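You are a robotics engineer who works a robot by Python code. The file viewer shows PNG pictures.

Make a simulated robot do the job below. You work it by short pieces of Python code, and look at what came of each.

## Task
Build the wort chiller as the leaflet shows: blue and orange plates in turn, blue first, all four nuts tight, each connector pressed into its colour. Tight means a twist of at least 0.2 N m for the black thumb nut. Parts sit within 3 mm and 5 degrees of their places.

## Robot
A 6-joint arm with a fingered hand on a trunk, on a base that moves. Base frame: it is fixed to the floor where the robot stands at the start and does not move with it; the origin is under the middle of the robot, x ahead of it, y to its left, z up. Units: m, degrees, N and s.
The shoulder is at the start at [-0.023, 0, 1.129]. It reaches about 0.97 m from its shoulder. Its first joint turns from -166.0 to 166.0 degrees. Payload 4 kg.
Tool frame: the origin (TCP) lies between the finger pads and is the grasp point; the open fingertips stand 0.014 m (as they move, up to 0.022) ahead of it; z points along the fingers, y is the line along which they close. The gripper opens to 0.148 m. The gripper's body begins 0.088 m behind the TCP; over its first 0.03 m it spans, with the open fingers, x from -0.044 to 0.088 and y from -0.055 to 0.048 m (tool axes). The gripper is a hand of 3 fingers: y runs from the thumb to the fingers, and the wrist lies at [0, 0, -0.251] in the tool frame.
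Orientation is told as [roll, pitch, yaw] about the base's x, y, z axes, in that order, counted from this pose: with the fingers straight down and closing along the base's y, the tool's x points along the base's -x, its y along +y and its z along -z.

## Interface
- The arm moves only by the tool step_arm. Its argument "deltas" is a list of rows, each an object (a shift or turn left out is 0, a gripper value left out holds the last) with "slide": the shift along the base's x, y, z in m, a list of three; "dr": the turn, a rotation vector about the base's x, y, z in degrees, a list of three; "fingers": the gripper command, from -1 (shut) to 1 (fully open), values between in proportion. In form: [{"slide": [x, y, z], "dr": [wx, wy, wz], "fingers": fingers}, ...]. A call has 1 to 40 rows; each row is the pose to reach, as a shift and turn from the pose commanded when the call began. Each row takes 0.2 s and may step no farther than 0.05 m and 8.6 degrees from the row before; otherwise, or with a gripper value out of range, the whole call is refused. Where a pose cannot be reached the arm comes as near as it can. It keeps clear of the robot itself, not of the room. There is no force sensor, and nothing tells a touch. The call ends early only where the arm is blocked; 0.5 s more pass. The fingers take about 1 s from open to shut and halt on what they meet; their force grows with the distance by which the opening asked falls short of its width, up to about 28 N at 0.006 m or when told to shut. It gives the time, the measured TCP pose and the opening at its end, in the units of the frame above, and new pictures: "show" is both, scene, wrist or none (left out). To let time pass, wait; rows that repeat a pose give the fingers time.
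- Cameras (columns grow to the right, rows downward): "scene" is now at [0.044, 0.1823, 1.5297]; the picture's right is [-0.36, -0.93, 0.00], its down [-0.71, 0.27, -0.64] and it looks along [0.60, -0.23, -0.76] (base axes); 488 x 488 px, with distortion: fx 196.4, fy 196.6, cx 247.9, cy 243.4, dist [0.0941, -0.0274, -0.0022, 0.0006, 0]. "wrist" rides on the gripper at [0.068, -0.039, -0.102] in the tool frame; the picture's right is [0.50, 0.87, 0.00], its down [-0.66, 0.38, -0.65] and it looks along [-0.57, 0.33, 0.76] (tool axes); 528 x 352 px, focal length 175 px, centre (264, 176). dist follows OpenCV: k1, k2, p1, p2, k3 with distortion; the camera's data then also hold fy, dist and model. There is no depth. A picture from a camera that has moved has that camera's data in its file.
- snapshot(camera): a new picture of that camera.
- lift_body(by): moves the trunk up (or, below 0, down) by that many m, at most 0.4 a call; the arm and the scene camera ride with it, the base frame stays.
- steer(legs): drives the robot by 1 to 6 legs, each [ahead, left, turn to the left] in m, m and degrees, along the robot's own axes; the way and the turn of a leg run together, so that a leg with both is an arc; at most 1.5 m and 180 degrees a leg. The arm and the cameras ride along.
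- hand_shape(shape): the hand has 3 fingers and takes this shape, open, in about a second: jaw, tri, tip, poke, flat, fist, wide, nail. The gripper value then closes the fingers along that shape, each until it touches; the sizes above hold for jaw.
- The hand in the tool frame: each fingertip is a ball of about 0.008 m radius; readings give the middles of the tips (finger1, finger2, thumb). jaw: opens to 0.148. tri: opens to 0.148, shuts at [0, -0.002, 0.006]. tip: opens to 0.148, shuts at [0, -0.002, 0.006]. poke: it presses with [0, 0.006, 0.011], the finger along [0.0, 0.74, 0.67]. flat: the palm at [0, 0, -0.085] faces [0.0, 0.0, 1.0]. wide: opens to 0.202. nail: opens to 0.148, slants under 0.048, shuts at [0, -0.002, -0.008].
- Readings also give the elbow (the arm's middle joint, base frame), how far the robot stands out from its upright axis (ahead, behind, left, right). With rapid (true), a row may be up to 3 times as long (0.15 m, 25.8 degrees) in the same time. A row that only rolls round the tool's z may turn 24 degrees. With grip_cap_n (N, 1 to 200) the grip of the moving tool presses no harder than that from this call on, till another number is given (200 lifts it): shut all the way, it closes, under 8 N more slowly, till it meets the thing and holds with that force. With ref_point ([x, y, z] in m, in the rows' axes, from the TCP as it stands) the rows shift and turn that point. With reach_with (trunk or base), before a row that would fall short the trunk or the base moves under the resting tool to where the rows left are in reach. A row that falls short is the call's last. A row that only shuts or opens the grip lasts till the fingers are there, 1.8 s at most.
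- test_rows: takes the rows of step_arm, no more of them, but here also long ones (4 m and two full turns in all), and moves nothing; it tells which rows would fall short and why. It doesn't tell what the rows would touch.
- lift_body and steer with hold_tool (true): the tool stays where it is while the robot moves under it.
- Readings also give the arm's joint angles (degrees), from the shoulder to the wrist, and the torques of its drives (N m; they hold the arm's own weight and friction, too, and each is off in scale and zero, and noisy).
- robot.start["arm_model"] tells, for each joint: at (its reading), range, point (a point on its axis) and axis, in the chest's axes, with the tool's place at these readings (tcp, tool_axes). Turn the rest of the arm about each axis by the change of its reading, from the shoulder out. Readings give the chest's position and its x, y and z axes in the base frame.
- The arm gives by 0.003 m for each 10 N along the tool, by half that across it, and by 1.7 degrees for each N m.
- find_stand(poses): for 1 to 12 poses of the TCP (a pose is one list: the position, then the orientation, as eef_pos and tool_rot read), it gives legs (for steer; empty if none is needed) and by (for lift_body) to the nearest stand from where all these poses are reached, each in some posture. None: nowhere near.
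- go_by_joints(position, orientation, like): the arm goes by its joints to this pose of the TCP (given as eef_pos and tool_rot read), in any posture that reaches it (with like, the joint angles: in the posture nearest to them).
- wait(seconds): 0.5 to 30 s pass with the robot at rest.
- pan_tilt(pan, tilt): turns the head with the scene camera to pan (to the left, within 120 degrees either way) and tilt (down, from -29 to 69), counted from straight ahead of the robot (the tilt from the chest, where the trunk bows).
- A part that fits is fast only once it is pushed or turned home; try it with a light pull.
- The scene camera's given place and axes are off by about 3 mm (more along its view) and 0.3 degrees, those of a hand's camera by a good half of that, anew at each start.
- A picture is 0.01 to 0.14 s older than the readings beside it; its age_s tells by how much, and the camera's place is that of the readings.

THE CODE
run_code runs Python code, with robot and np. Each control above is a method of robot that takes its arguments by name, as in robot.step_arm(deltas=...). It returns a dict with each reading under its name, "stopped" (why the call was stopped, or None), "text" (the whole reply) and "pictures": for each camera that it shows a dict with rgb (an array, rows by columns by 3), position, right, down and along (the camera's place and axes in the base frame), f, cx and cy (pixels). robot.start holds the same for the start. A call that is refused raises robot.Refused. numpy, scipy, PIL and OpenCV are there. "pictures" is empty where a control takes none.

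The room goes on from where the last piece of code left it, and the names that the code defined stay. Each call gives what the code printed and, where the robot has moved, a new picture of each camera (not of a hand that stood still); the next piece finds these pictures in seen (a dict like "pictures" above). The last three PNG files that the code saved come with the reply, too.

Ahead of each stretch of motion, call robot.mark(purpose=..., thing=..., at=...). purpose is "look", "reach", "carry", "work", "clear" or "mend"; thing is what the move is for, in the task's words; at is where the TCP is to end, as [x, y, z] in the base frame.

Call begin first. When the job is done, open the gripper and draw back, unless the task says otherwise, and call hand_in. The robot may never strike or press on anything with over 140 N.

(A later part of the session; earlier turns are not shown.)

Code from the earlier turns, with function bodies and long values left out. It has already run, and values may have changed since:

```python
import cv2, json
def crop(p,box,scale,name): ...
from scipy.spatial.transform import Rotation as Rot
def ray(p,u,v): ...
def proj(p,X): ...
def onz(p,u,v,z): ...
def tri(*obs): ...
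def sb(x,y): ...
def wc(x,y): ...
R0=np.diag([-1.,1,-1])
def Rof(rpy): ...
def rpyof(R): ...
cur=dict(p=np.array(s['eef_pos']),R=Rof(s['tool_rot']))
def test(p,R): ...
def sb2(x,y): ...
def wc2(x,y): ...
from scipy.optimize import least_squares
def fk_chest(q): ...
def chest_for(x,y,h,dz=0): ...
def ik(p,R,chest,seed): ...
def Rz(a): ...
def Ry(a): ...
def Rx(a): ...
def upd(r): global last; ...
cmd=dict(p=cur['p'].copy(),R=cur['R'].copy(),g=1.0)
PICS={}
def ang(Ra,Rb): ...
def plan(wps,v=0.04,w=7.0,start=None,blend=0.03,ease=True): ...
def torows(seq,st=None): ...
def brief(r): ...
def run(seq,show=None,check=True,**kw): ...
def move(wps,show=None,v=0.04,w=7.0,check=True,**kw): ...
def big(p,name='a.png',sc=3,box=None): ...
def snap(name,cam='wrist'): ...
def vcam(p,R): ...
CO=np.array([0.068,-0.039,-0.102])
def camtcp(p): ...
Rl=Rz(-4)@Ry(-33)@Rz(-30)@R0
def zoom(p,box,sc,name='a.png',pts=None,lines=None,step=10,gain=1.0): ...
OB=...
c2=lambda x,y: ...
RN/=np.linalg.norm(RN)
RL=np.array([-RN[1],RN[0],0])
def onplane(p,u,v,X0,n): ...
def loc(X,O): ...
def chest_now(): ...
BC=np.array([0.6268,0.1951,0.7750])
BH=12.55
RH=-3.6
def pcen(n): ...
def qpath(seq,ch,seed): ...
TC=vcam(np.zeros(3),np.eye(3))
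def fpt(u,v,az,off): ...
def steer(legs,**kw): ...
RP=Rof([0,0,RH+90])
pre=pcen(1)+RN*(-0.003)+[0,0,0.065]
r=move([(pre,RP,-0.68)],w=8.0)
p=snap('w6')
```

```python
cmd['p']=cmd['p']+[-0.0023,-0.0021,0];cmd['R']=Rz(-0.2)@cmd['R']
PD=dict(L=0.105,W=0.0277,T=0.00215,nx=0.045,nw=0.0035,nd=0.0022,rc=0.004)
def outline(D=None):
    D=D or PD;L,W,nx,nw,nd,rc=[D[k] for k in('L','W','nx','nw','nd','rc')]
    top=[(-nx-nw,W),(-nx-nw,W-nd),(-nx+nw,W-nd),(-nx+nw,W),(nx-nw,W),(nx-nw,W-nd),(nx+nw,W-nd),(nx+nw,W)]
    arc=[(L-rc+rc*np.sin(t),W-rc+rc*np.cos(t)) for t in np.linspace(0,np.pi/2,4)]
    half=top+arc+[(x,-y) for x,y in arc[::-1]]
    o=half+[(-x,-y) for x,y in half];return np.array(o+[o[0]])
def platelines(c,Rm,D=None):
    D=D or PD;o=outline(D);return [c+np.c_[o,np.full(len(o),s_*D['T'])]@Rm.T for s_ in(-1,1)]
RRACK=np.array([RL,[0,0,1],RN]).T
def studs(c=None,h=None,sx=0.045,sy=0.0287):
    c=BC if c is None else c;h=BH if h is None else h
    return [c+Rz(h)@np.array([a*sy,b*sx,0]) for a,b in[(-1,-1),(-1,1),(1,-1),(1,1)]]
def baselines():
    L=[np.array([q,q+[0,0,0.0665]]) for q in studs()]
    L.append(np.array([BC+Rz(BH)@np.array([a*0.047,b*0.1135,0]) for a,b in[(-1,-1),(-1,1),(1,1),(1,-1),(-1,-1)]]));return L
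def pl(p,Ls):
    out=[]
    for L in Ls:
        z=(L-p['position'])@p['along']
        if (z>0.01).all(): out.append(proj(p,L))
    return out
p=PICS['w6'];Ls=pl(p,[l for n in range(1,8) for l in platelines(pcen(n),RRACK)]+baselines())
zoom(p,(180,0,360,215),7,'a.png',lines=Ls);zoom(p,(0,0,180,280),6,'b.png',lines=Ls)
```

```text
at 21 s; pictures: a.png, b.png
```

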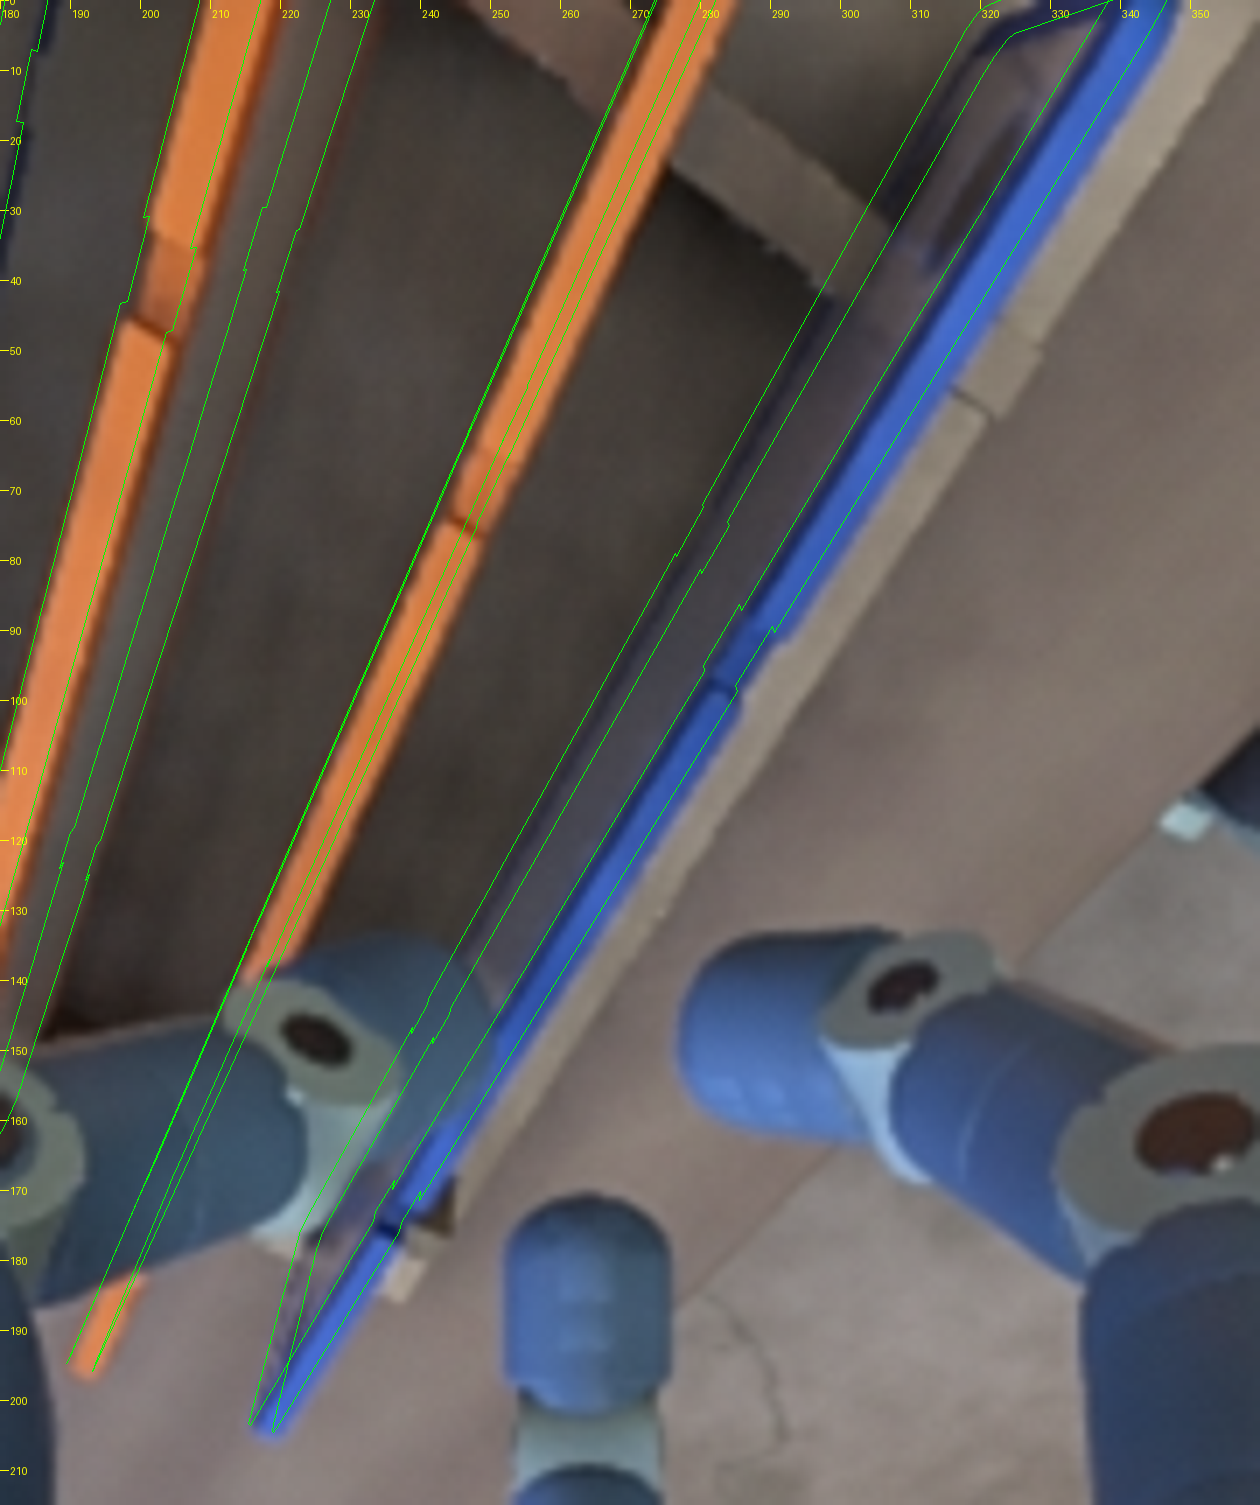

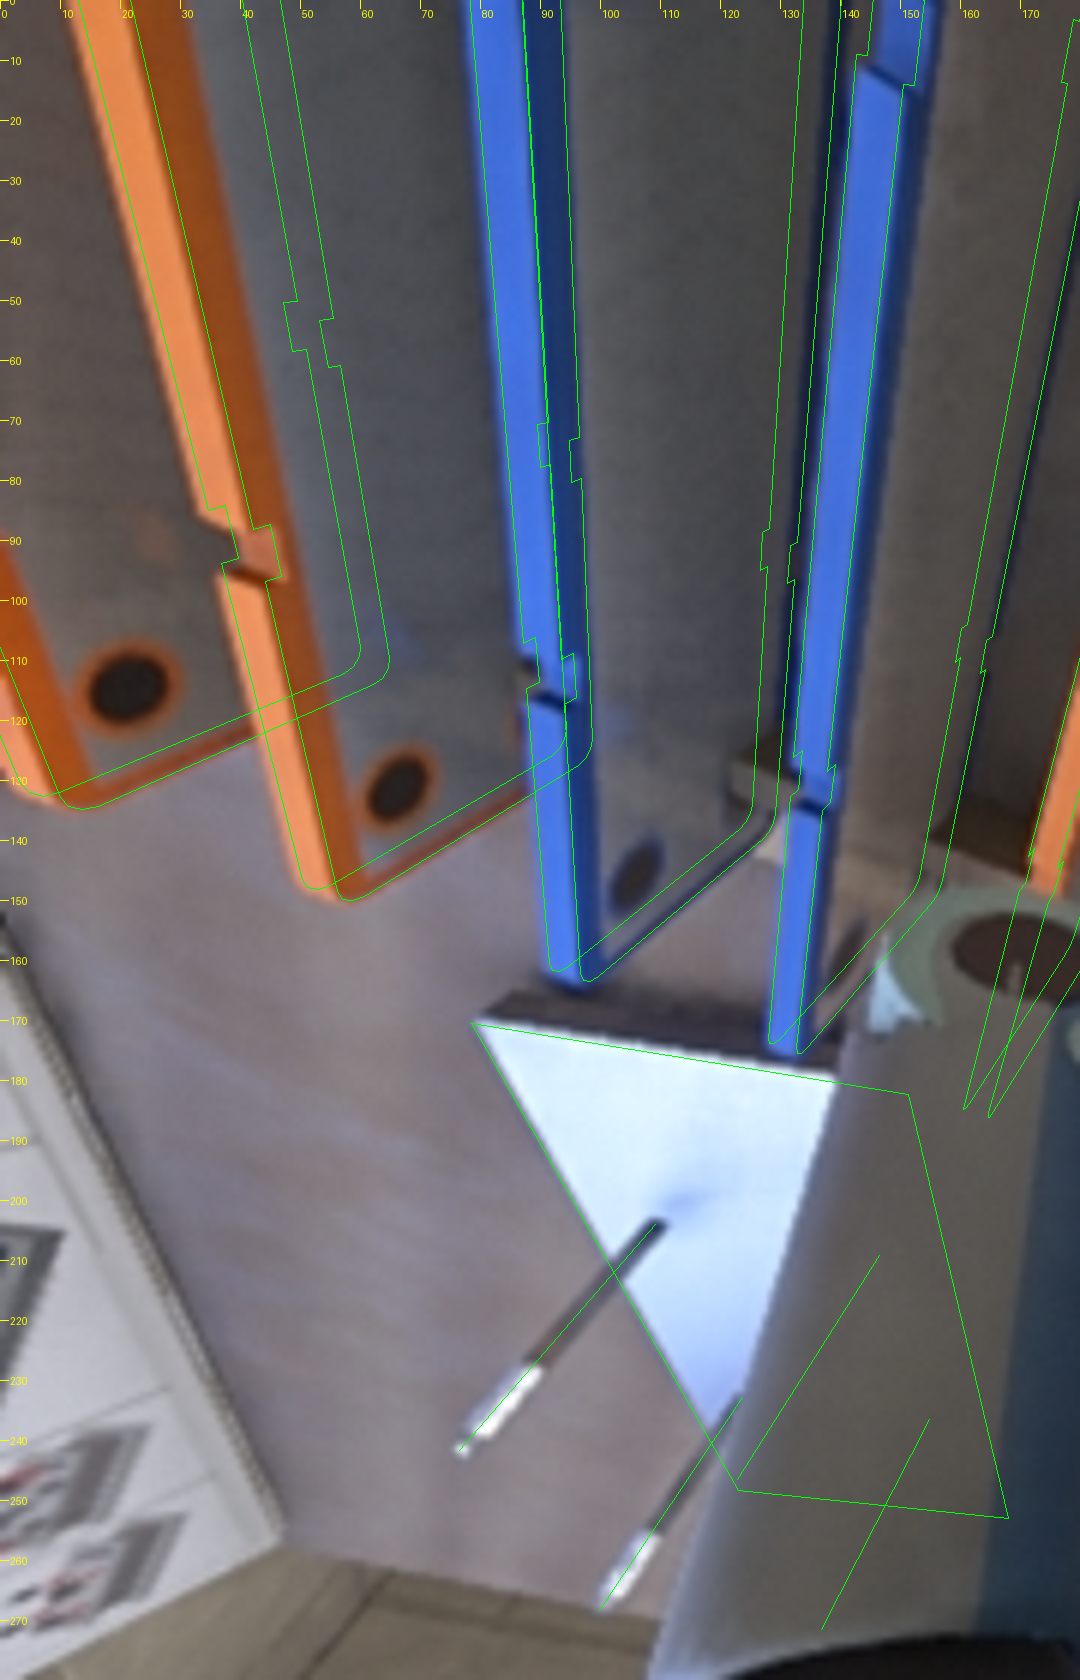

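```python
from scipy import ndimage as ndi
def blob(p,u,v,rad,dark=True):
    g=p['rgb'].astype(float).max(2) if dark else -p['rgb'].astype(float).min(2)
    K=4;x0,y0=int(max(0,u-rad-2)),int(max(0,v-rad-2));sub=g[y0:int(v+rad+3),x0:int(u+rad+3)]
    sub=cv2.resize(sub,None,fx=K,fy=K,interpolation=cv2.INTER_CUBIC)
    yy,xx=np.mgrid[:sub.shape[0],:sub.shape[1]];U=x0+(xx+.5)/K;V=y0+(yy+.5)/K;rr=np.hypot(U-u,V-v)
    lo=sub[rr<1.5].mean();hi=np.median(sub[(rr<rad+2)&(rr>rad*0.6)])
    m=sub<(lo+hi)/2;lab,n=ndi.label(m);c=lab[np.unravel_index(np.argmin(rr),rr.shape)]
    if c==0:return None
    m=lab==c;return round(U[m].mean(),2),round(V[m].mean(),2),round(m.sum()/K/K,1)
OBS={}
for k in OB:OBS[k]=dict(OB[k])
OBS['w5']=dict(A=(257.8,118.0),D=(265.3,169),B=(424,97),s1=(305.4,124.2),s2=(368,117.3),t3=(312.7,183.3))
OBS['w6']=dict(D=(78.8,169.8),s3=(109.5,204.1),t3=(76.9,241.6))
for k,ns in dict(w2=dict(L=range(3,11),R=range(3,8)),w3=dict(L=range(5,9),R=[]),w5=dict(L=[3,4,8,9,10],R=range(4,11)),w6=dict(L=[5,6,7],R=[])).items():
    p=PICS[k];pts=[]
    for sd,nn in ns.items():
        for n in nn:
            Xh=pcen(n)-RN*0.0021+RL*(0.0882 if sd=='L' else -0.0882)+[0,0,0.0148]
            u,v=proj(p,Xh)[0];rad=0.008*174.7/((Xh-p['position'])@p['along'])
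            b=blob(p,u,v,rad*1.1)
            print(k,sd,n,round(u,1),round(v,1),b)
            if b and np.hypot(b[0]-u,b[1]-v)<2.5: OBS[k][f'h{sd}{n}']=b[:2]
zoom(PICS['w5'],(0,70,230,225),7,'a.png',pts=list(OBS['w5'].values()))
zoom(PICS['w5'],(340,85,440,170),10,'b.png')
```

```text
w2 L 3 258.9 120.3 (np.float64(259.29), np.float64(120.39), np.float64(19.7))
w2 L 4 246.2 139.5 (np.float64(246.5), np.float64(139.42), np.float64(31.4))
w2 L 5 235.2 156.0 (np.float64(235.43), np.float64(155.86), np.float64(27.9))
w2 L 6 225.6 170.4 (np.float64(225.87), np.float64(170.36), np.float64(18.2))
w2 L 7 217.2 183.0 (np.float64(217.29), np.float64(183.0), np.float64(19.3))
w2 L 8 209.8 194.2 (np.float64(210.06), np.float64(194.02), np.float64(31.8))
w2 L 9 203.1 204.2 (np.float64(203.03), np.float64(204.22), np.float64(28.6))
w2 L 10 197.2 213.2 (np.float64(197.13), np.float64(213.36), np.float64(20.9))
w2 R 3 89.9 13.7 (np.float64(92.07), np.float64(14.25), np.float64(57.2))
w2 R 4 89.5 50.7 (np.float64(91.67), np.float64(50.75), np.float64(89.1))
w2 R 5 89.3 81.0 (np.float64(90.93), np.float64(80.99), np.float64(68.8))
w2 R 6 89.1 106.1 (np.float64(90.5), np.float64(106.21), np.float64(53.4))
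w2 R 7 88.9 127.4 (np.float64(90.31), np.float64(127.25), np.float64(41.6))
w3 L 5 34.4 33.9 (np.float64(35.52), np.float64(33.84), np.float64(78.8))
w3 L 6 56.6 74.6 (np.float64(56.73), np.float64(74.45), np.float64(58.2))
w3 L 7 73.5 105.4 (np.float64(73.49), np.float64(105.23), np.float64(48.4))
w3 L 8 86.6 129.6 (np.float64(86.8), np.float64(129.31), np.float64(56.2))
w5 L 3 195.4 99.1 (np.float64(195.87), np.float64(98.72), np.float64(25.6))
w5 L 4 198.0 125.1 (np.float64(198.32), np.float64(124.69), np.float64(42.5))
w5 L 8 204.7 193.7 (np.float64(204.74), np.float64(193.22), np.float64(33.0))
w5 L 9 205.9 205.4 (np.float64(205.86), np.float64(205.39), np.float64(27.5))
w5 L 10 206.9 215.7 (np.float64(206.85), np.float64(215.81), np.float64(21.0))
w5 R 4 42.6 103.6 (np.float64(44.91), np.float64(100.91), np.float64(94.7))
w5 R 5 59.2 128.8 (np.float64(60.77), np.float64(128.05), np.float64(47.4))
w5 R 6 73.0 149.8 (np.float64(74.3), np.float64(149.14), np.float64(35.6))
w5 R 7 84.6 167.6 (np.float64(85.72), np.float64(166.92), np.float64(32.2))
w5 R 8 94.6 182.8 (np.float64(95.58), np.float64(182.04), np.float64(40.3))
w5 R 9 103.2 195.9 (np.float64(103.71), np.float64(195.49), np.float64(31.9))
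w5 R 10 110.7 207.4 (np.float64(110.9), np.float64(207.03), np.float64(29.1))
w6 L 5 105.5 145.8 (np.float64(106.2), np.float64(146.17), np.float64(55.6))
w6 L 6 66.1 131.1 (np.float64(66.44), np.float64(131.56), np.float64(68.5))
w6 L 7 21.3 114.5 (np.float64(21.5), np.float64(114.83), np.float64(104.9))
at 21 s; pictures: a.png, b.png
```

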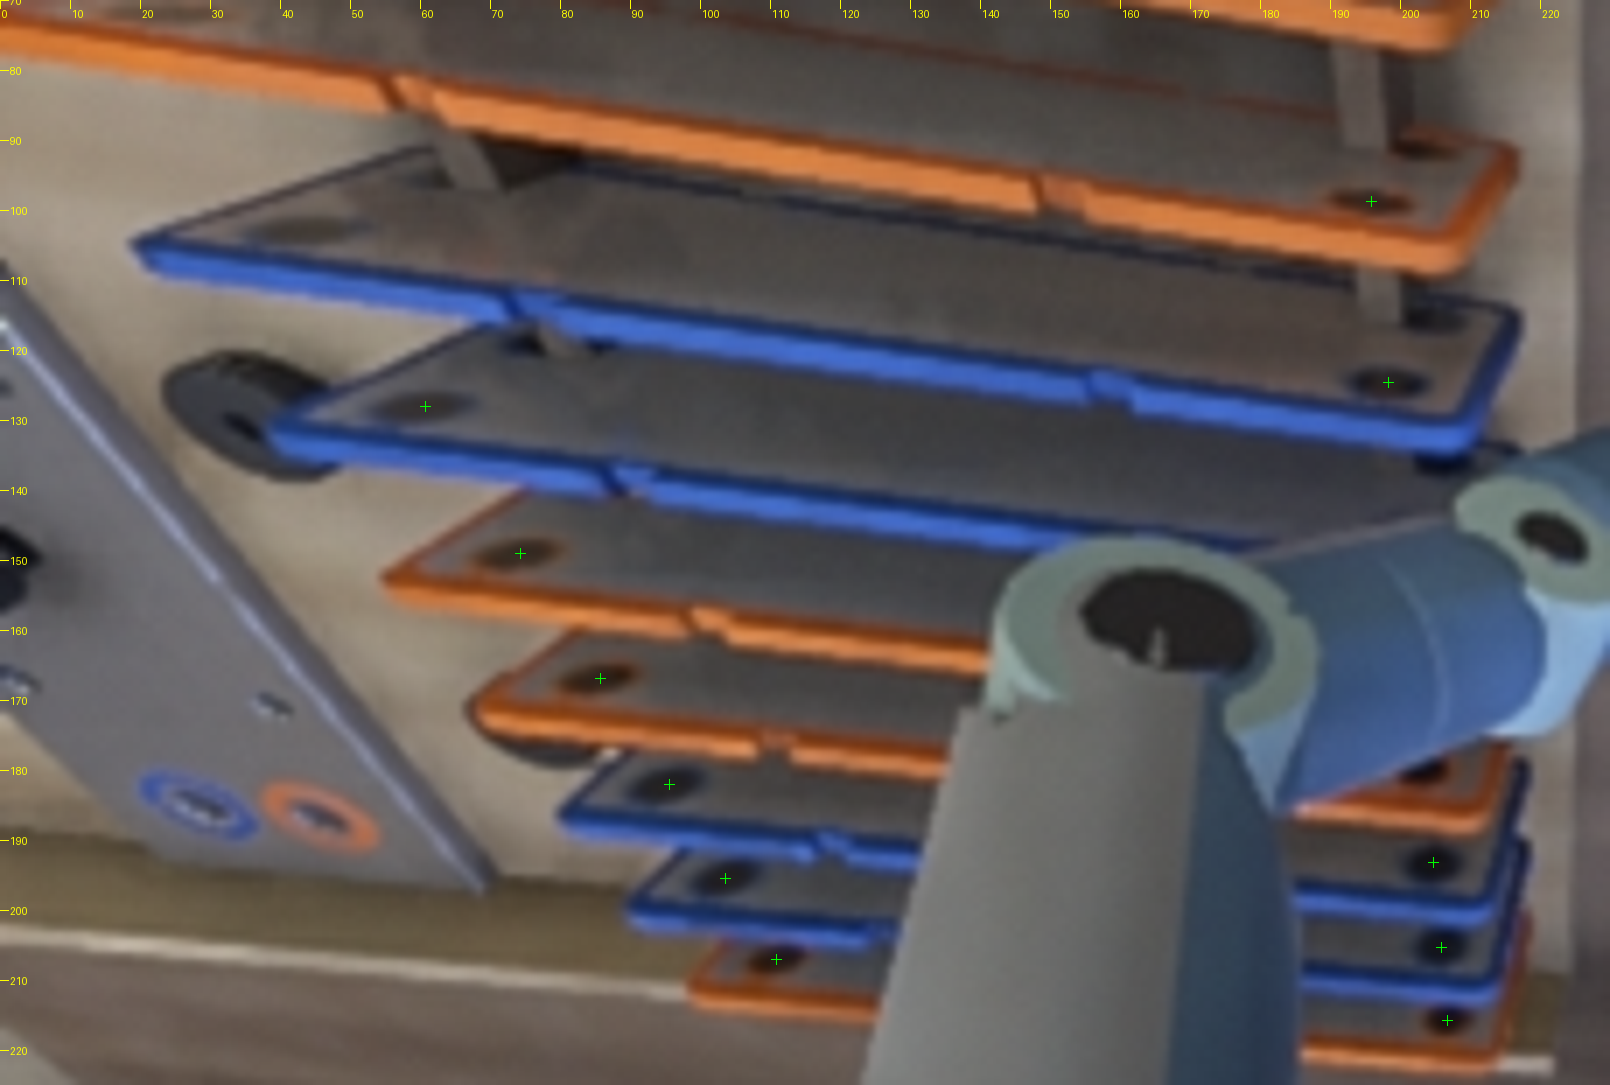

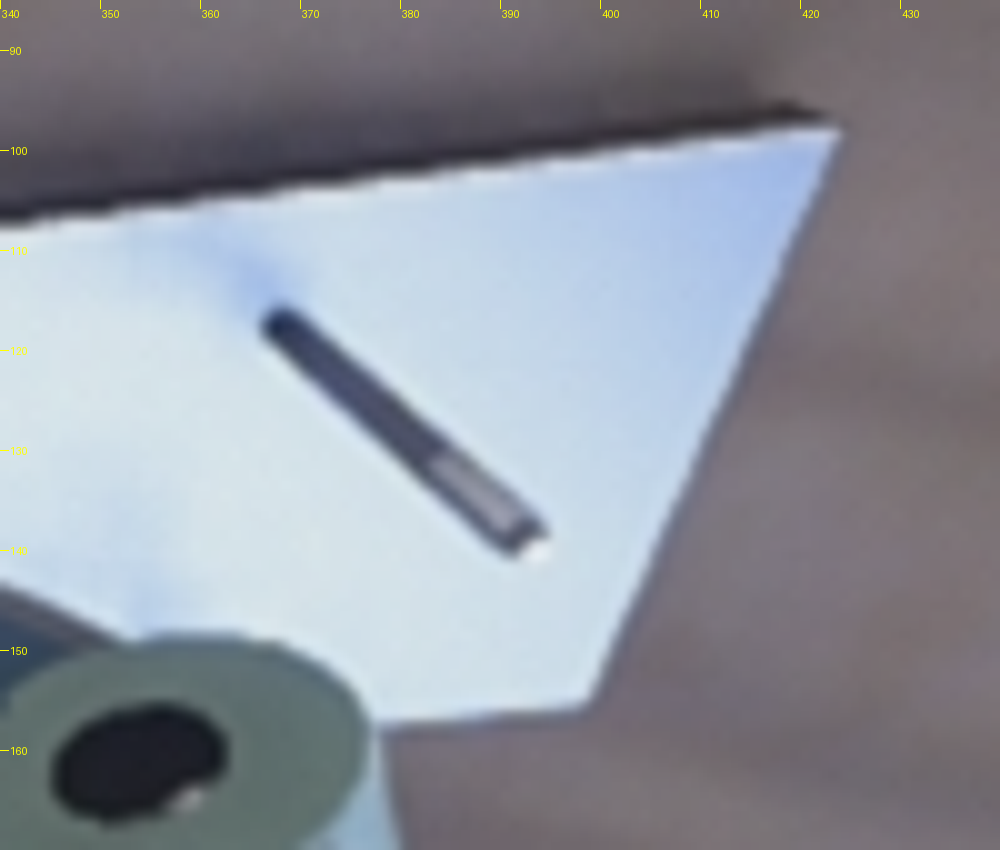

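```python
OBS['w5'].update(B=(424.2,97.7),C=(399,155.5),s2=(368.2,117.4),t2=(393.3,139.6))
OBS['w3'].pop('hL5',None);OBS['w3']['hL5']=(34.7,33.8)
CRn=Rot.from_matrix(np.mean([PICS[k]['tR'].T@np.array([PICS[k]['right'],PICS[k]['down'],PICS[k]['along']]).T for k in ('w2','w3','w4','w5','w6')],0)).as_matrix();CR=CRn;print(CR)
for k,(cp,cR) in dict(w2=([0.56,0,0.92],Rof([0,0,0])),w3=([0.655,0.2,0.89],Rz(-17)@Ry(-8)@R0),w4=([0.79,0.27,0.96],Rl),w5=([0.58,0.08,0.92],Rof([0,0,-25])),w6=(cmd['p'],cmd['R'])).items():
    PICS[k]['cp']=np.array(cp);PICS[k]['cR']=cR.copy()
def toolpose(p):
    a,Ra=camtcp(p);return (a+p['tp']+p['cp'])/3,Rot.from_matrix(np.array([Ra,p['tR'],p['cR']])).mean().as_matrix()
MOUNT=np.zeros(7)
def cam_at(tp,tR,m=None):
    m=MOUNT if m is None else m
    M=tR@Rot.from_rotvec(m[3:6],degrees=True).as_matrix()@CR
    return dict(position=tp+tR@(CO+m[:3]/1000),right=M[:,0],down=M[:,1],along=M[:,2],f=174.7+m[6],cx=264.,cy=176.)
def feat(name,g):
    c=np.array([g['bx'],g['by'],g['bz']])/1000;Rb=Rz(g['bh'])
    if name in 'ABCD':
        a,b=dict(A=(-1,-1),B=(-1,1),C=(1,1),D=(1,-1))[name];return c+Rb@np.array([a*g['bw'],b*g['bl'],0])/1000
    if name[0] in 'st':
        a,b=[(-1,-1),(-1,1),(1,-1),(1,1)][int(name[1])-1];return c+Rb@np.array([a*g['sy'],b*g['sx'],g['sh'] if name[0]=='t' else 0])/1000
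    if name[0]=='h':
        n=int(name[2:]);return (np.array([g['rx'],g['ry'],g['rz']])+Rz(g['rh'])@np.array([(n-5)*g['rp']+g[f'dn{n}'],(1 if name[1]=='L' else -1)*g['hx']+g[f'dl{n}'],0]))/1000
    return np.array([g[name+'_x'],g[name+'_y'],g[name+'_z']])/1000
G=dict(bx=626.8,by=195.1,bz=775,bh=12.55,bw=47,bl=113.5,sx=45,sy=28.7,sh=66.5,rx=631.5,ry=-91.4,rz=811,rh=-3.5,rp=31.95,hx=88)
for n in range(1,11):G[f'dn{n}']=0;G[f'dl{n}']=0
def BA(OBS,G,sp=0.5,sr=0.1,spx=0.35,verbose=True):
    ks=list(OBS);gk=list(G);TP={k:toolpose(PICS[k]) for k in ks}
    x0=np.r_[MOUNT,np.zeros(6*len(ks)),[G[k] for k in gk]]
    def un(x):
        return x[:7],x[7:7+6*len(ks)].reshape(-1,6),dict(zip(gk,x[7+6*len(ks):]))
    def f(x):
        m,d,g=un(x);res=[]
        for i,k in enumerate(ks):
            c=cam_at(TP[k][0]+d[i,:3]/1000,Rot.from_rotvec(d[i,3:],degrees=True).as_matrix()@TP[k][1],m)
            res.append(((proj(c,np.array([feat(n,g) for n in OBS[k]]))-np.array(list(OBS[k].values())))/spx).ravel())
        res+= [m[:3]/1.5,m[3:6]/0.25,m[6:]/0.2,d[:,:3].ravel()/sp,d[:,3:].ravel()/sr,np.array([g[k]/0.4 for k in gk if k[:2] in('dn','dl')])]
        return np.concatenate(res)
    r=least_squares(f,x0,loss='soft_l1',f_scale=2);m,d,g=un(r.x)
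    sd=np.sqrt(np.diag(np.linalg.pinv(r.jac.T@r.jac)));sm,_,sg=un(sd)
    if verbose:
        print('rms',np.sqrt(np.mean(r.fun**2)).round(2),'mount',m.round(2),'+-',sm.round(2))
        for i,k in enumerate(ks):print(k,d[i].round(2))
        print({k:(round(float(g[k]),2),round(float(sg[k]),2)) for k in gk})
    return m,dict(zip(ks,d)),g
m,dd,g=BA(OBS,G)
```

```text
[[ 0.5017 -0.6545 -0.5656]
 [ 0.865   0.3796  0.3281]
 [-0.     -0.6539  0.7566]]
rms 0.47 mount [-0.43  0.   -0.37  0.18  0.12  0.11  0.12] +- [0.72 0.78 1.48 0.09 0.09 0.17 0.2 ]
w3 [-0.29  0.03 -0.21 -0.06 -0.02 -0.  ]
w2 [ 0.05 -0.05 -0.04 -0.02  0.   -0.03]
w5 [ 0.27 -0.04  0.54 -0.01  0.02  0.02]
w6 [-0.02  0.06 -0.24 -0.05  0.06 -0.01]
{'bx': (627.53, 0.8), 'by': (194.88, 0.96), 'bz': (773.57, 1.77), 'bh': (12.42, 0.18), 'bw': (47.53, 0.22), 'bl': (114.52, 0.45), 'sx': (45.23, 0.2), 'sy': (29.1, 0.15), 'sh': (66.86, 0.38), 'rx': (630.9, 0.51), 'ry': (-91.74, 0.63), 'rz': (811.59, 1.7), 'rh': (-3.69, 0.18), 'rp': (31.93, 0.15), 'hx': (87.66, 0.35), 'dn1': (0.0, 0.4), 'dl1': (0.0, 0.4), 'dn2': (0.0, 0.4), 'dl2': (-0.0, 0.4), 'dn3': (0.11, 0.31), 'dl3': (0.01, 0.25), 'dn4': (-0.05, 0.28), 'dl4': (0.05, 0.24), 'dn5': (-0.08, 0.23), 'dl5': (-0.03, 0.22), 'dn6': (0.01, 0.22), 'dl6': (-0.0, 0.21), 'dn7': (0.05, 0.25), 'dl7': (0.01, 0.22), 'dn8': (-0.16, 0.31), 'dl8': (0.16, 0.26), 'dn9': (0.06, 0.34), 'dl9': (-0.09, 0.3), 'dn10': (0.05, 0.36), 'dl10': (-0.1, 0.31)}
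at 21 s; pictures: none, as the robot has not moved
```

```python
MOUNT=m.copy();G=g
BC=np.array([g['bx'],g['by'],g['bz']])/1000;BH=g['bh'];BN=Rz(BH)@np.array([1.,0,0]);BL=Rz(BH)@np.array([0,1.,0])
RH=g['rh'];RN=Rz(RH)@np.array([1.,0,0]);RL=Rz(RH)@np.array([0,1.,0]);RRACK=np.array([RL,[0,0,1],RN]).T
RO=np.array([g['rx'],g['ry'],g['rz']-14.8])/1000
def pcen(n): return RO+RN*(0.00215+(n-5)*0.03193)
def cam(k):
    p=PICS[k];tp,tR=toolpose(p)
    if k in dd: tp=tp+dd[k][:3]/1000;tR=Rot.from_rotvec(dd[k][3:],degrees=True).as_matrix()@tR
    c=cam_at(tp,tR);c['rgb']=p['rgb'];c['tp']=tp;c['tR']=tR;return c
def snap(name,camera='wrist'):
    r=robot.snapshot(camera=camera);p=r['pictures'][camera]
    p['tp']=cur['p'].copy();p['tR']=cur['R'].copy();p['cp']=cmd['p'].copy();p['cR']=cmd['R'].copy();p['tips']=last.get('fingertips');PICS[name]=p
    return cam(name) if camera=='wrist' else p
TC=cam_at(np.zeros(3),np.eye(3))
print(last['fingertips'])
print('thumb',[fpt(*q,-90,o) for q,o in [((225.2,148.5),0.0075),((170.5,160),0.0085)]],'f1',[fpt(*q,30,o) for q,o in [((309,140.8),0.0075),((350.7,162),0.0085)]])
c=cam('w6');Ls=pl(c,[l for n in range(1,8) for l in platelines(pcen(n),RRACK)])
zoom(c,(0,60,150,180),10,'a.png',lines=Ls)
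c=cam('w3');Ls=pl(c,[l for n in range(5,8) for l in platelines(pcen(n),RRACK)])
zoom(c,(0,0,130,125),11,'b.png',lines=Ls)
c=cam('w2');Ls=pl(c,[l for n in range(2,5) for l in platelines(pcen(n),RRACK)])
zoom(c,(50,0,180,100),11,'c.png',lines=Ls)
```

```text
[[0.0175, 0.0104, 0.0061], [-0.0169, 0.0101, 0.0055], [0.0003, -0.0205, 0.0063]]
thumb [(np.float64(31.4), np.float64(-12.0)), (np.float64(52.3), np.float64(-39.8))] f1 [(np.float64(36.1), np.float64(-6.8)), (np.float64(49.4), np.float64(-39.2))]
at 21 s; pictures: a.png, b.png, c.png
```

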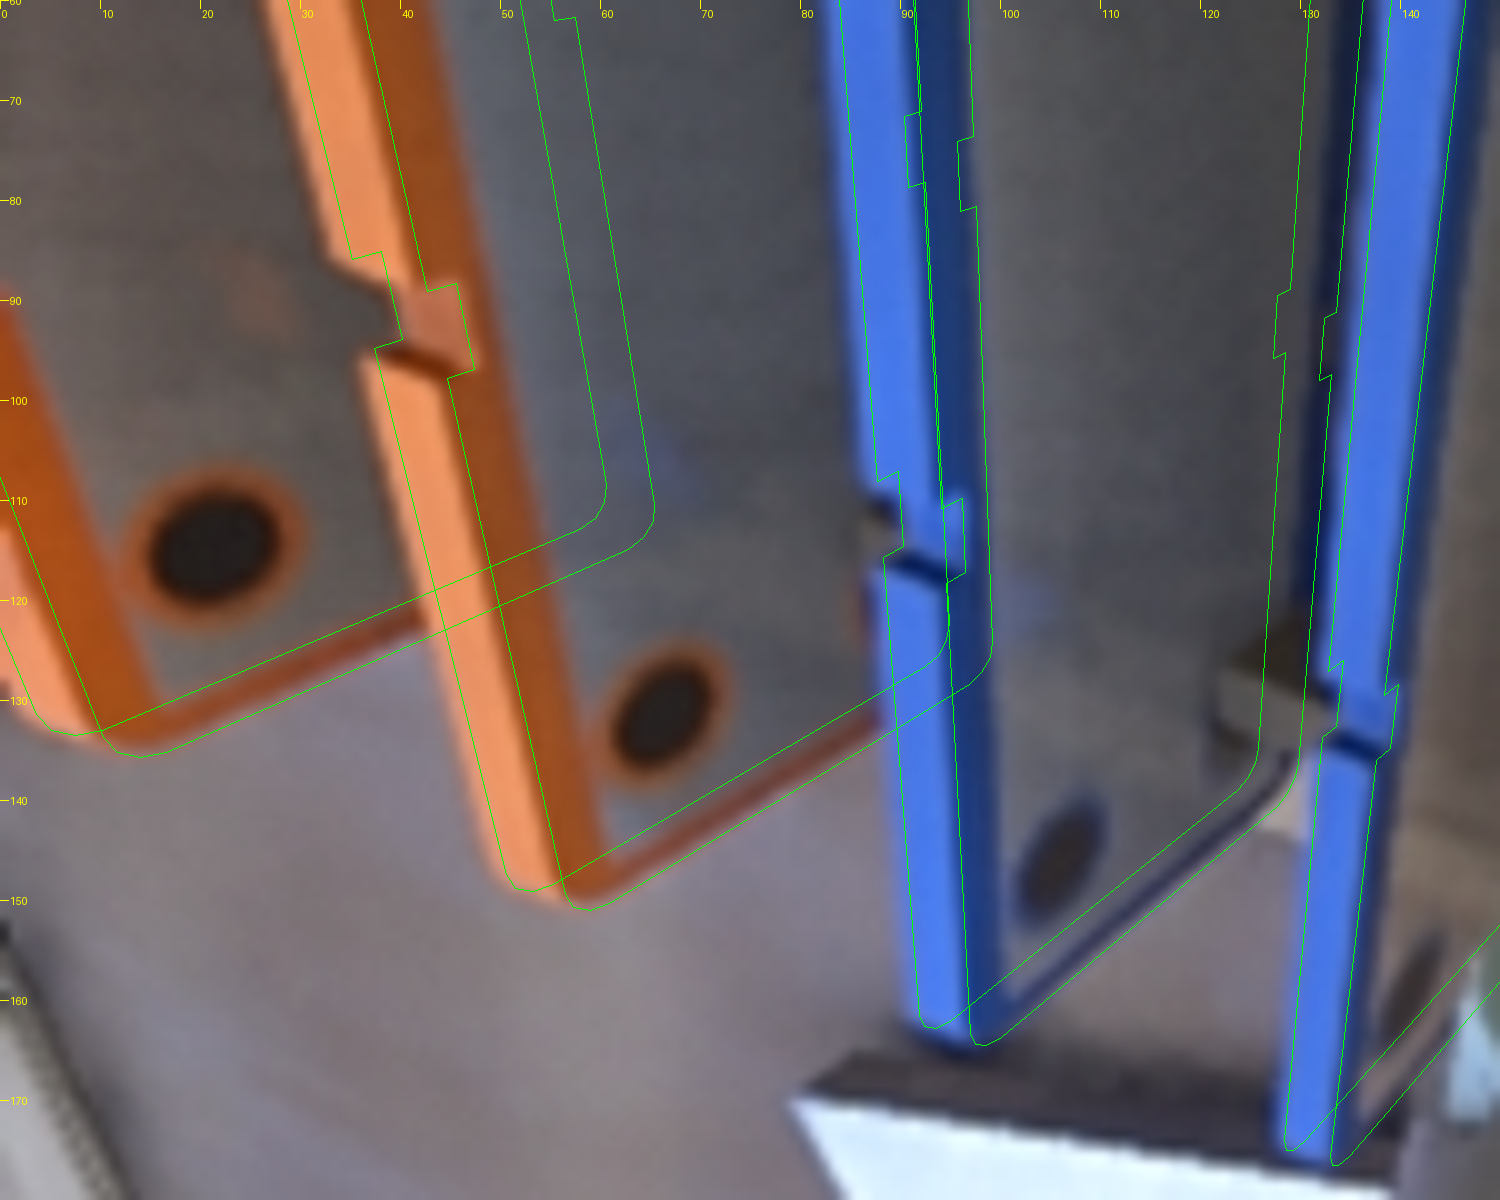

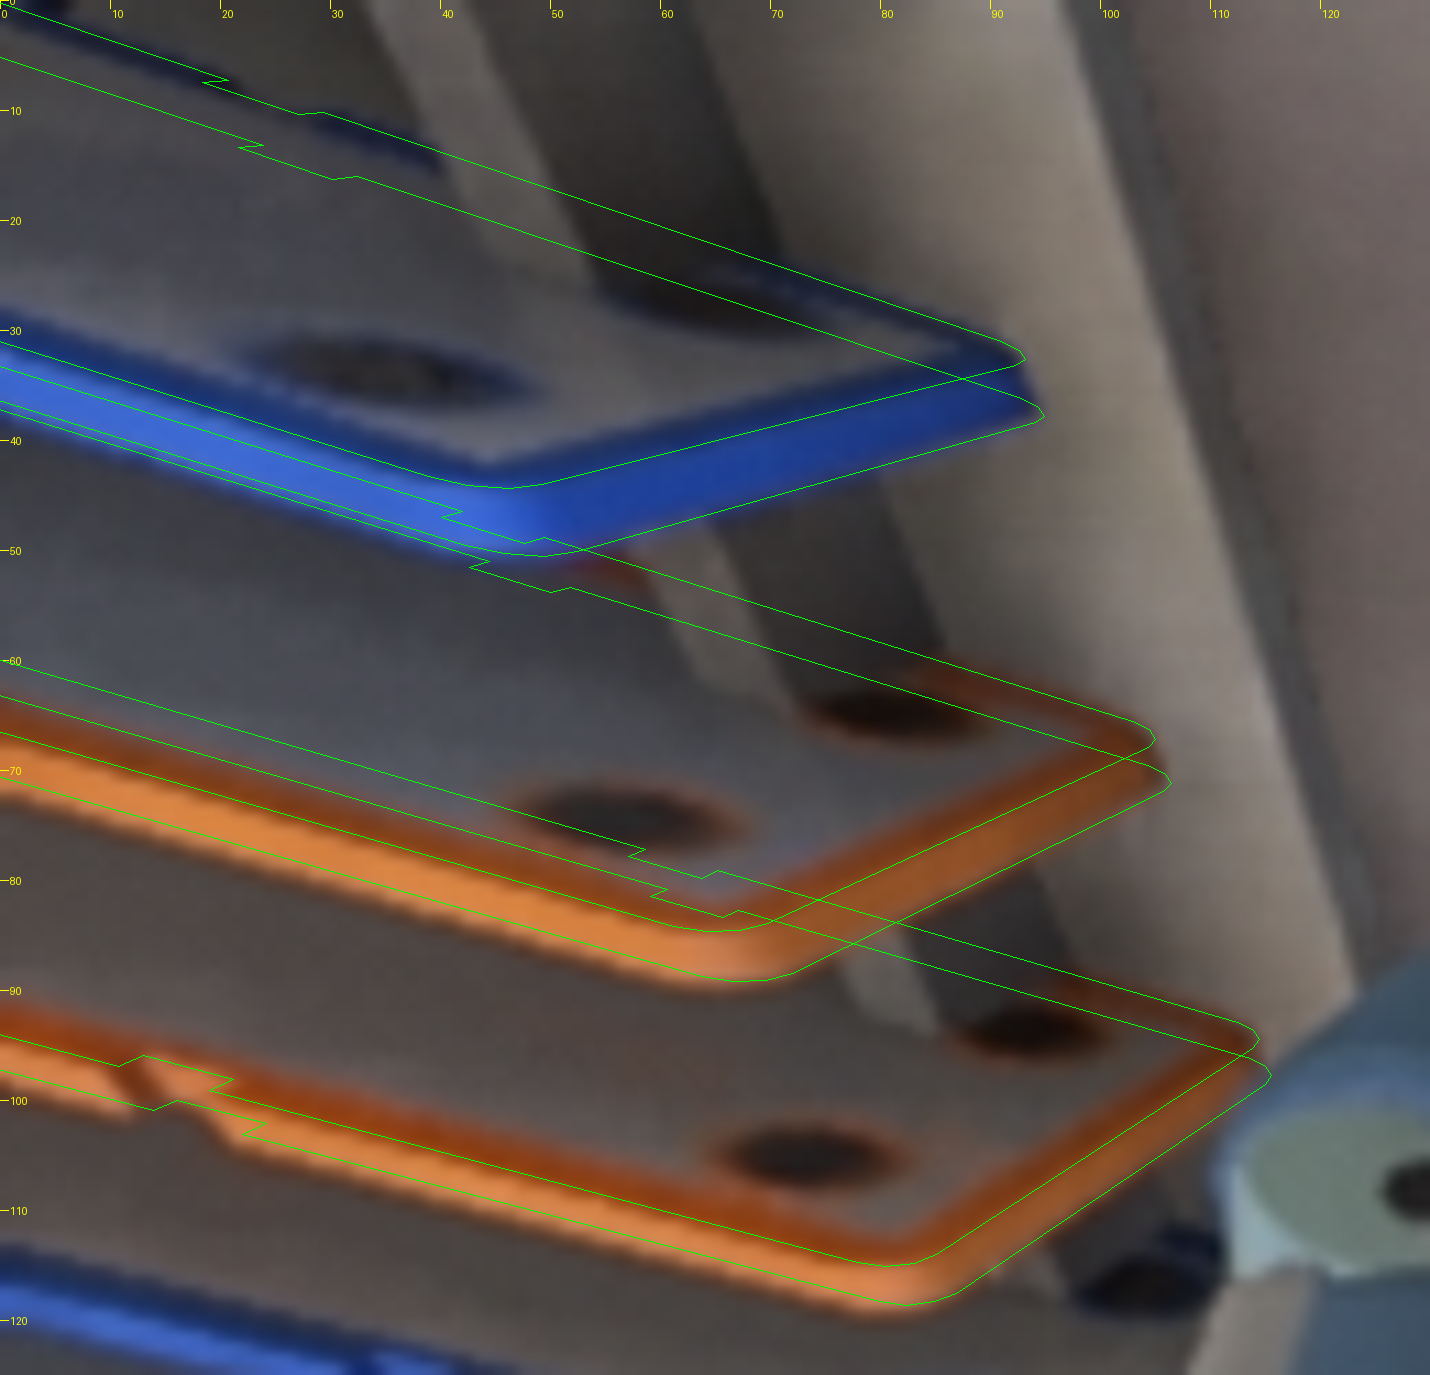

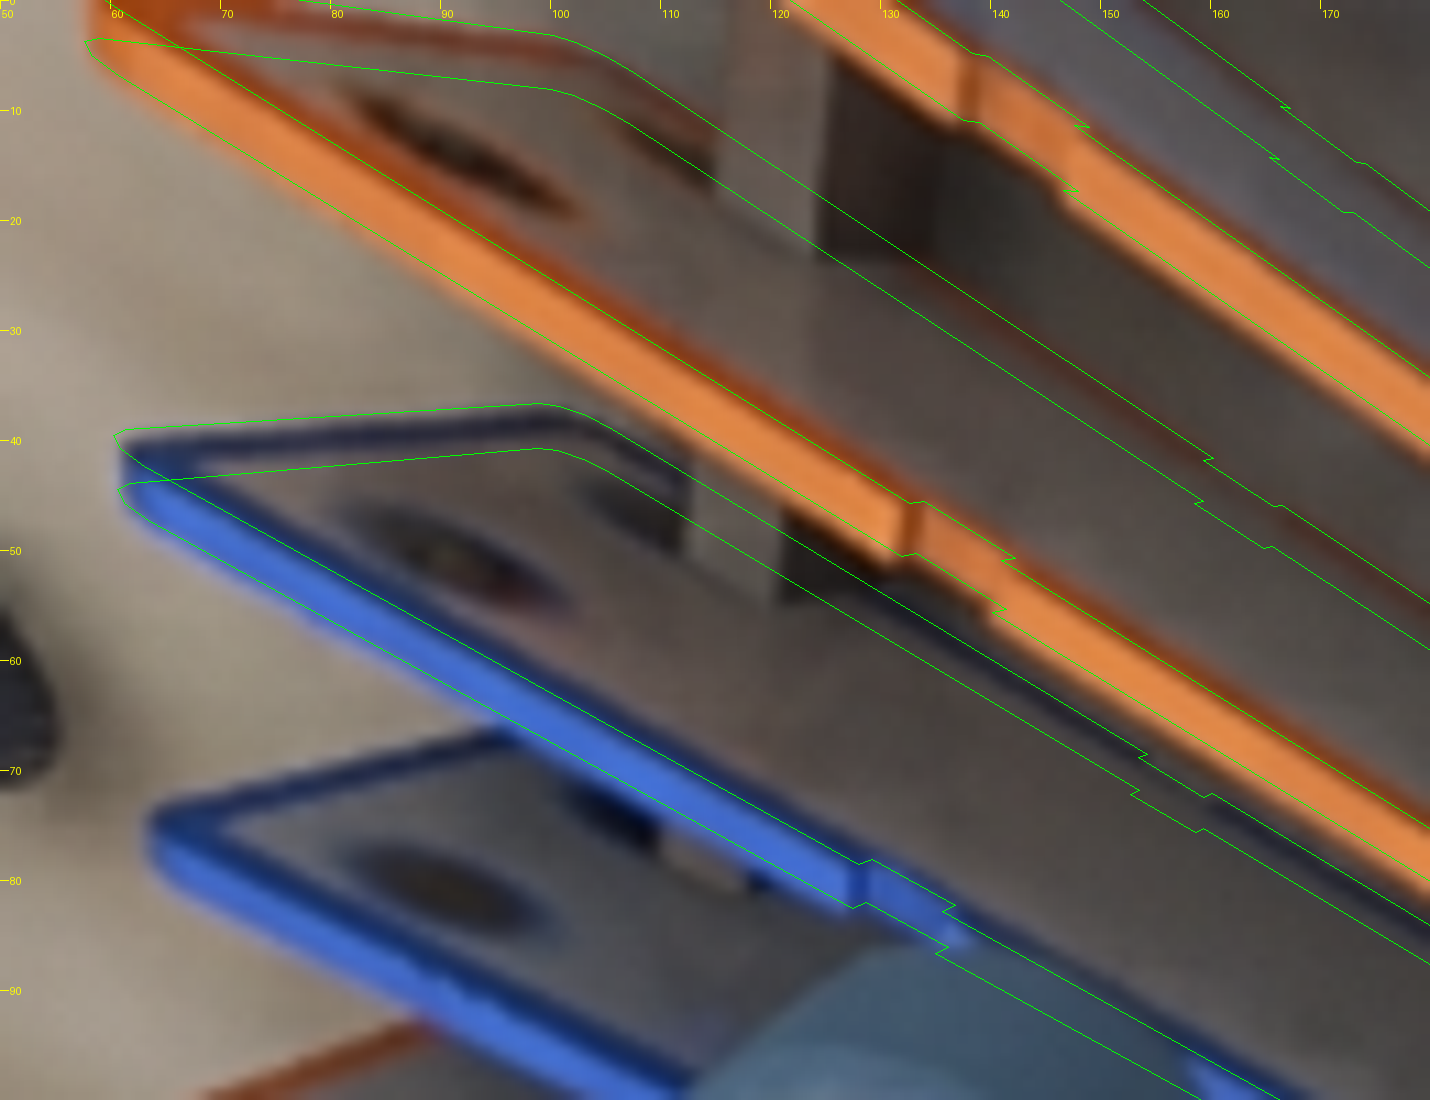

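```python
PD.update(L=0.1044,W=0.028,T=0.00235,nd=0.003,nw=0.0036,nx=0.0452)
RO[2]=0.7973
def pcen(n): return RO+RN*(0.00235+(n-5)*0.03193)
RP=Rof([0,0,RH+90])
def gpose(n): return pcen(n)-RN*0.0036+[0,0,0.028-0.008+0.006]
gp=gpose(1)
robot.mark(purpose='reach',thing='first blue plate',at=gp.tolist())
seq=plan([(gp+[0,0,0.022],RP,-0.75),(gp,RP,-0.75)],v=[0.015,0.01])+[(gp,RP,-0.75),(gp,RP,-1)]
r=run(seq);print(r['fingertips'])
c=snap('g1');zoom(c,(160,0,420,260),5,'a.png',lines=pl(c,platelines(pcen(1),RRACK)))
print(robot.test_rows(deltas=[dict(slide=[0,0,0])])['text'])
```

```text
t=22.9 p=[0.5038, -0.0821, 0.834] rot=[-0.2, 0.1, 86.2] gap=0.011 q=[-22.4, 31.5, 0.0, 122.4, -9.1, 19.2, -150.7] stopped=None err mm [ 1.6  1.3 10.7] deg 0.25
[[0.0068, 0.0037, 0.0002], [-0.0064, 0.0029, -0.0004], [-0.0003, -0.0096, 0.0057]]
every row is in reach
fingertips at the last pose, as now bent (base frame): [[0.5, -0.09, 0.824], [0.501, -0.077, 0.824], [0.513, -0.083, 0.818]]
at 23 s; pictures: scene, wrist, a.png
```

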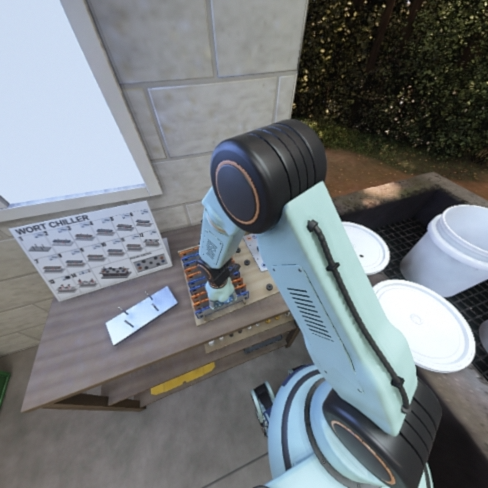

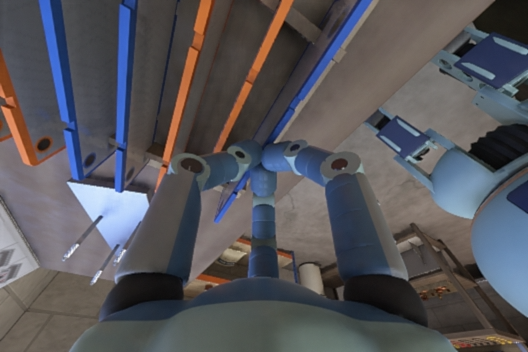

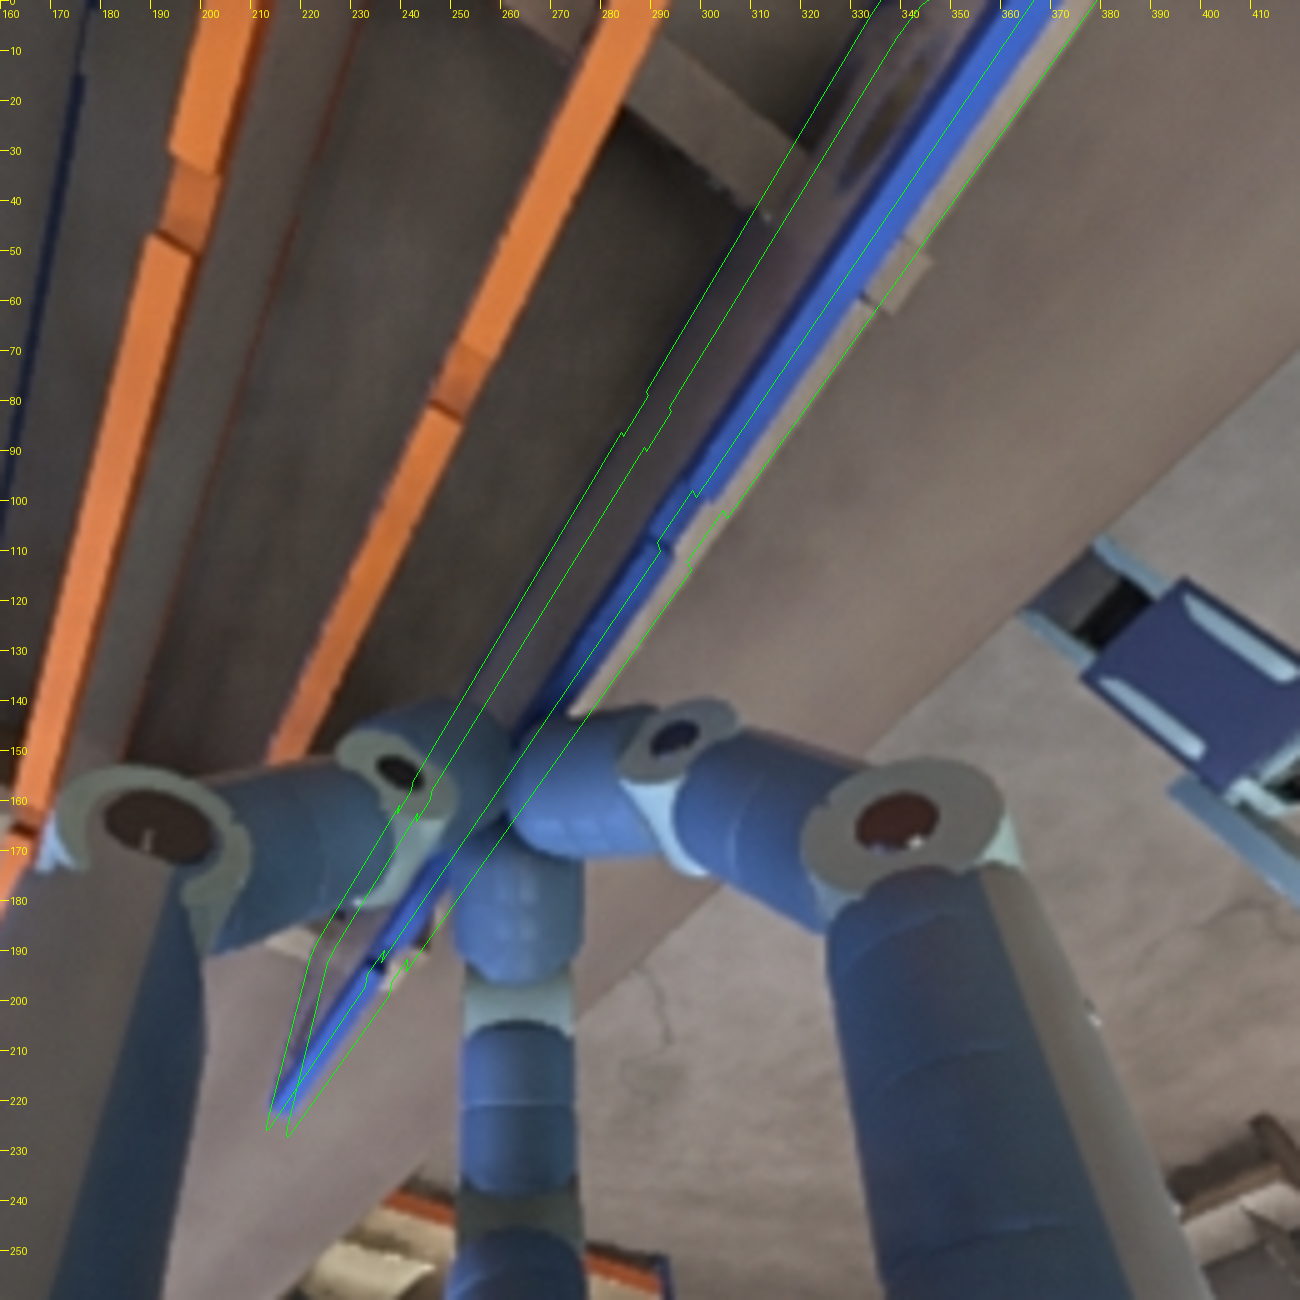

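```python
print(last['joint torques'])
robot.mark(purpose='mend',thing='first blue plate',at=(gp+[0,0,0.018]).tolist())
r=run([(gp+[0,0,0.009],RP,-1),(gp+[0,0,0.016],RP,-0.75),(gp+[0,0,0.018],RP,-0.7),(gp+[0,0,0.018],RP,-0.7)]);print(r['fingertips'],r['joint torques'])
c=snap('g1b');TCc=c
tips=c['tp']+np.array(r['fingertips'])@c['tR'].T
zoom(c,(190,80,350,240),8,'a.png',lines=pl(c,platelines(pcen(1),RRACK)+platelines(pcen(2),RRACK)),pts=proj(c,tips))
PICS['g1']['cp']=PICS['g1']['tp'];c=cam('g1')
zoom(c,(190,80,350,240),8,'b.png',lines=pl(c,platelines(pcen(1),RRACK)+platelines(pcen(2),RRACK)))
```

```text
[-1.12, -4.13, -0.7, 0.41, 0.1, -0.35, -0.11]
t=24.0 p=[0.5042, -0.0823, 0.8412] rot=[0.1, 0.2, 86.2] gap=0.0217 q=[-22.4, 30.5, 0.0, 122.5, -8.4, 20.5, -151.4] stopped=None err mm [ 2.   1.1 -0.1] deg 0.25
[[0.0166, 0.0084, 0.0065], [-0.0164, 0.0097, 0.0068], [0.0006, -0.0192, 0.0061]] [-1.66, -16.51, -0.47, -3.32, 0.08, 0.04, -0.09]
at 24 s; pictures: scene, wrist, a.png, b.png
```

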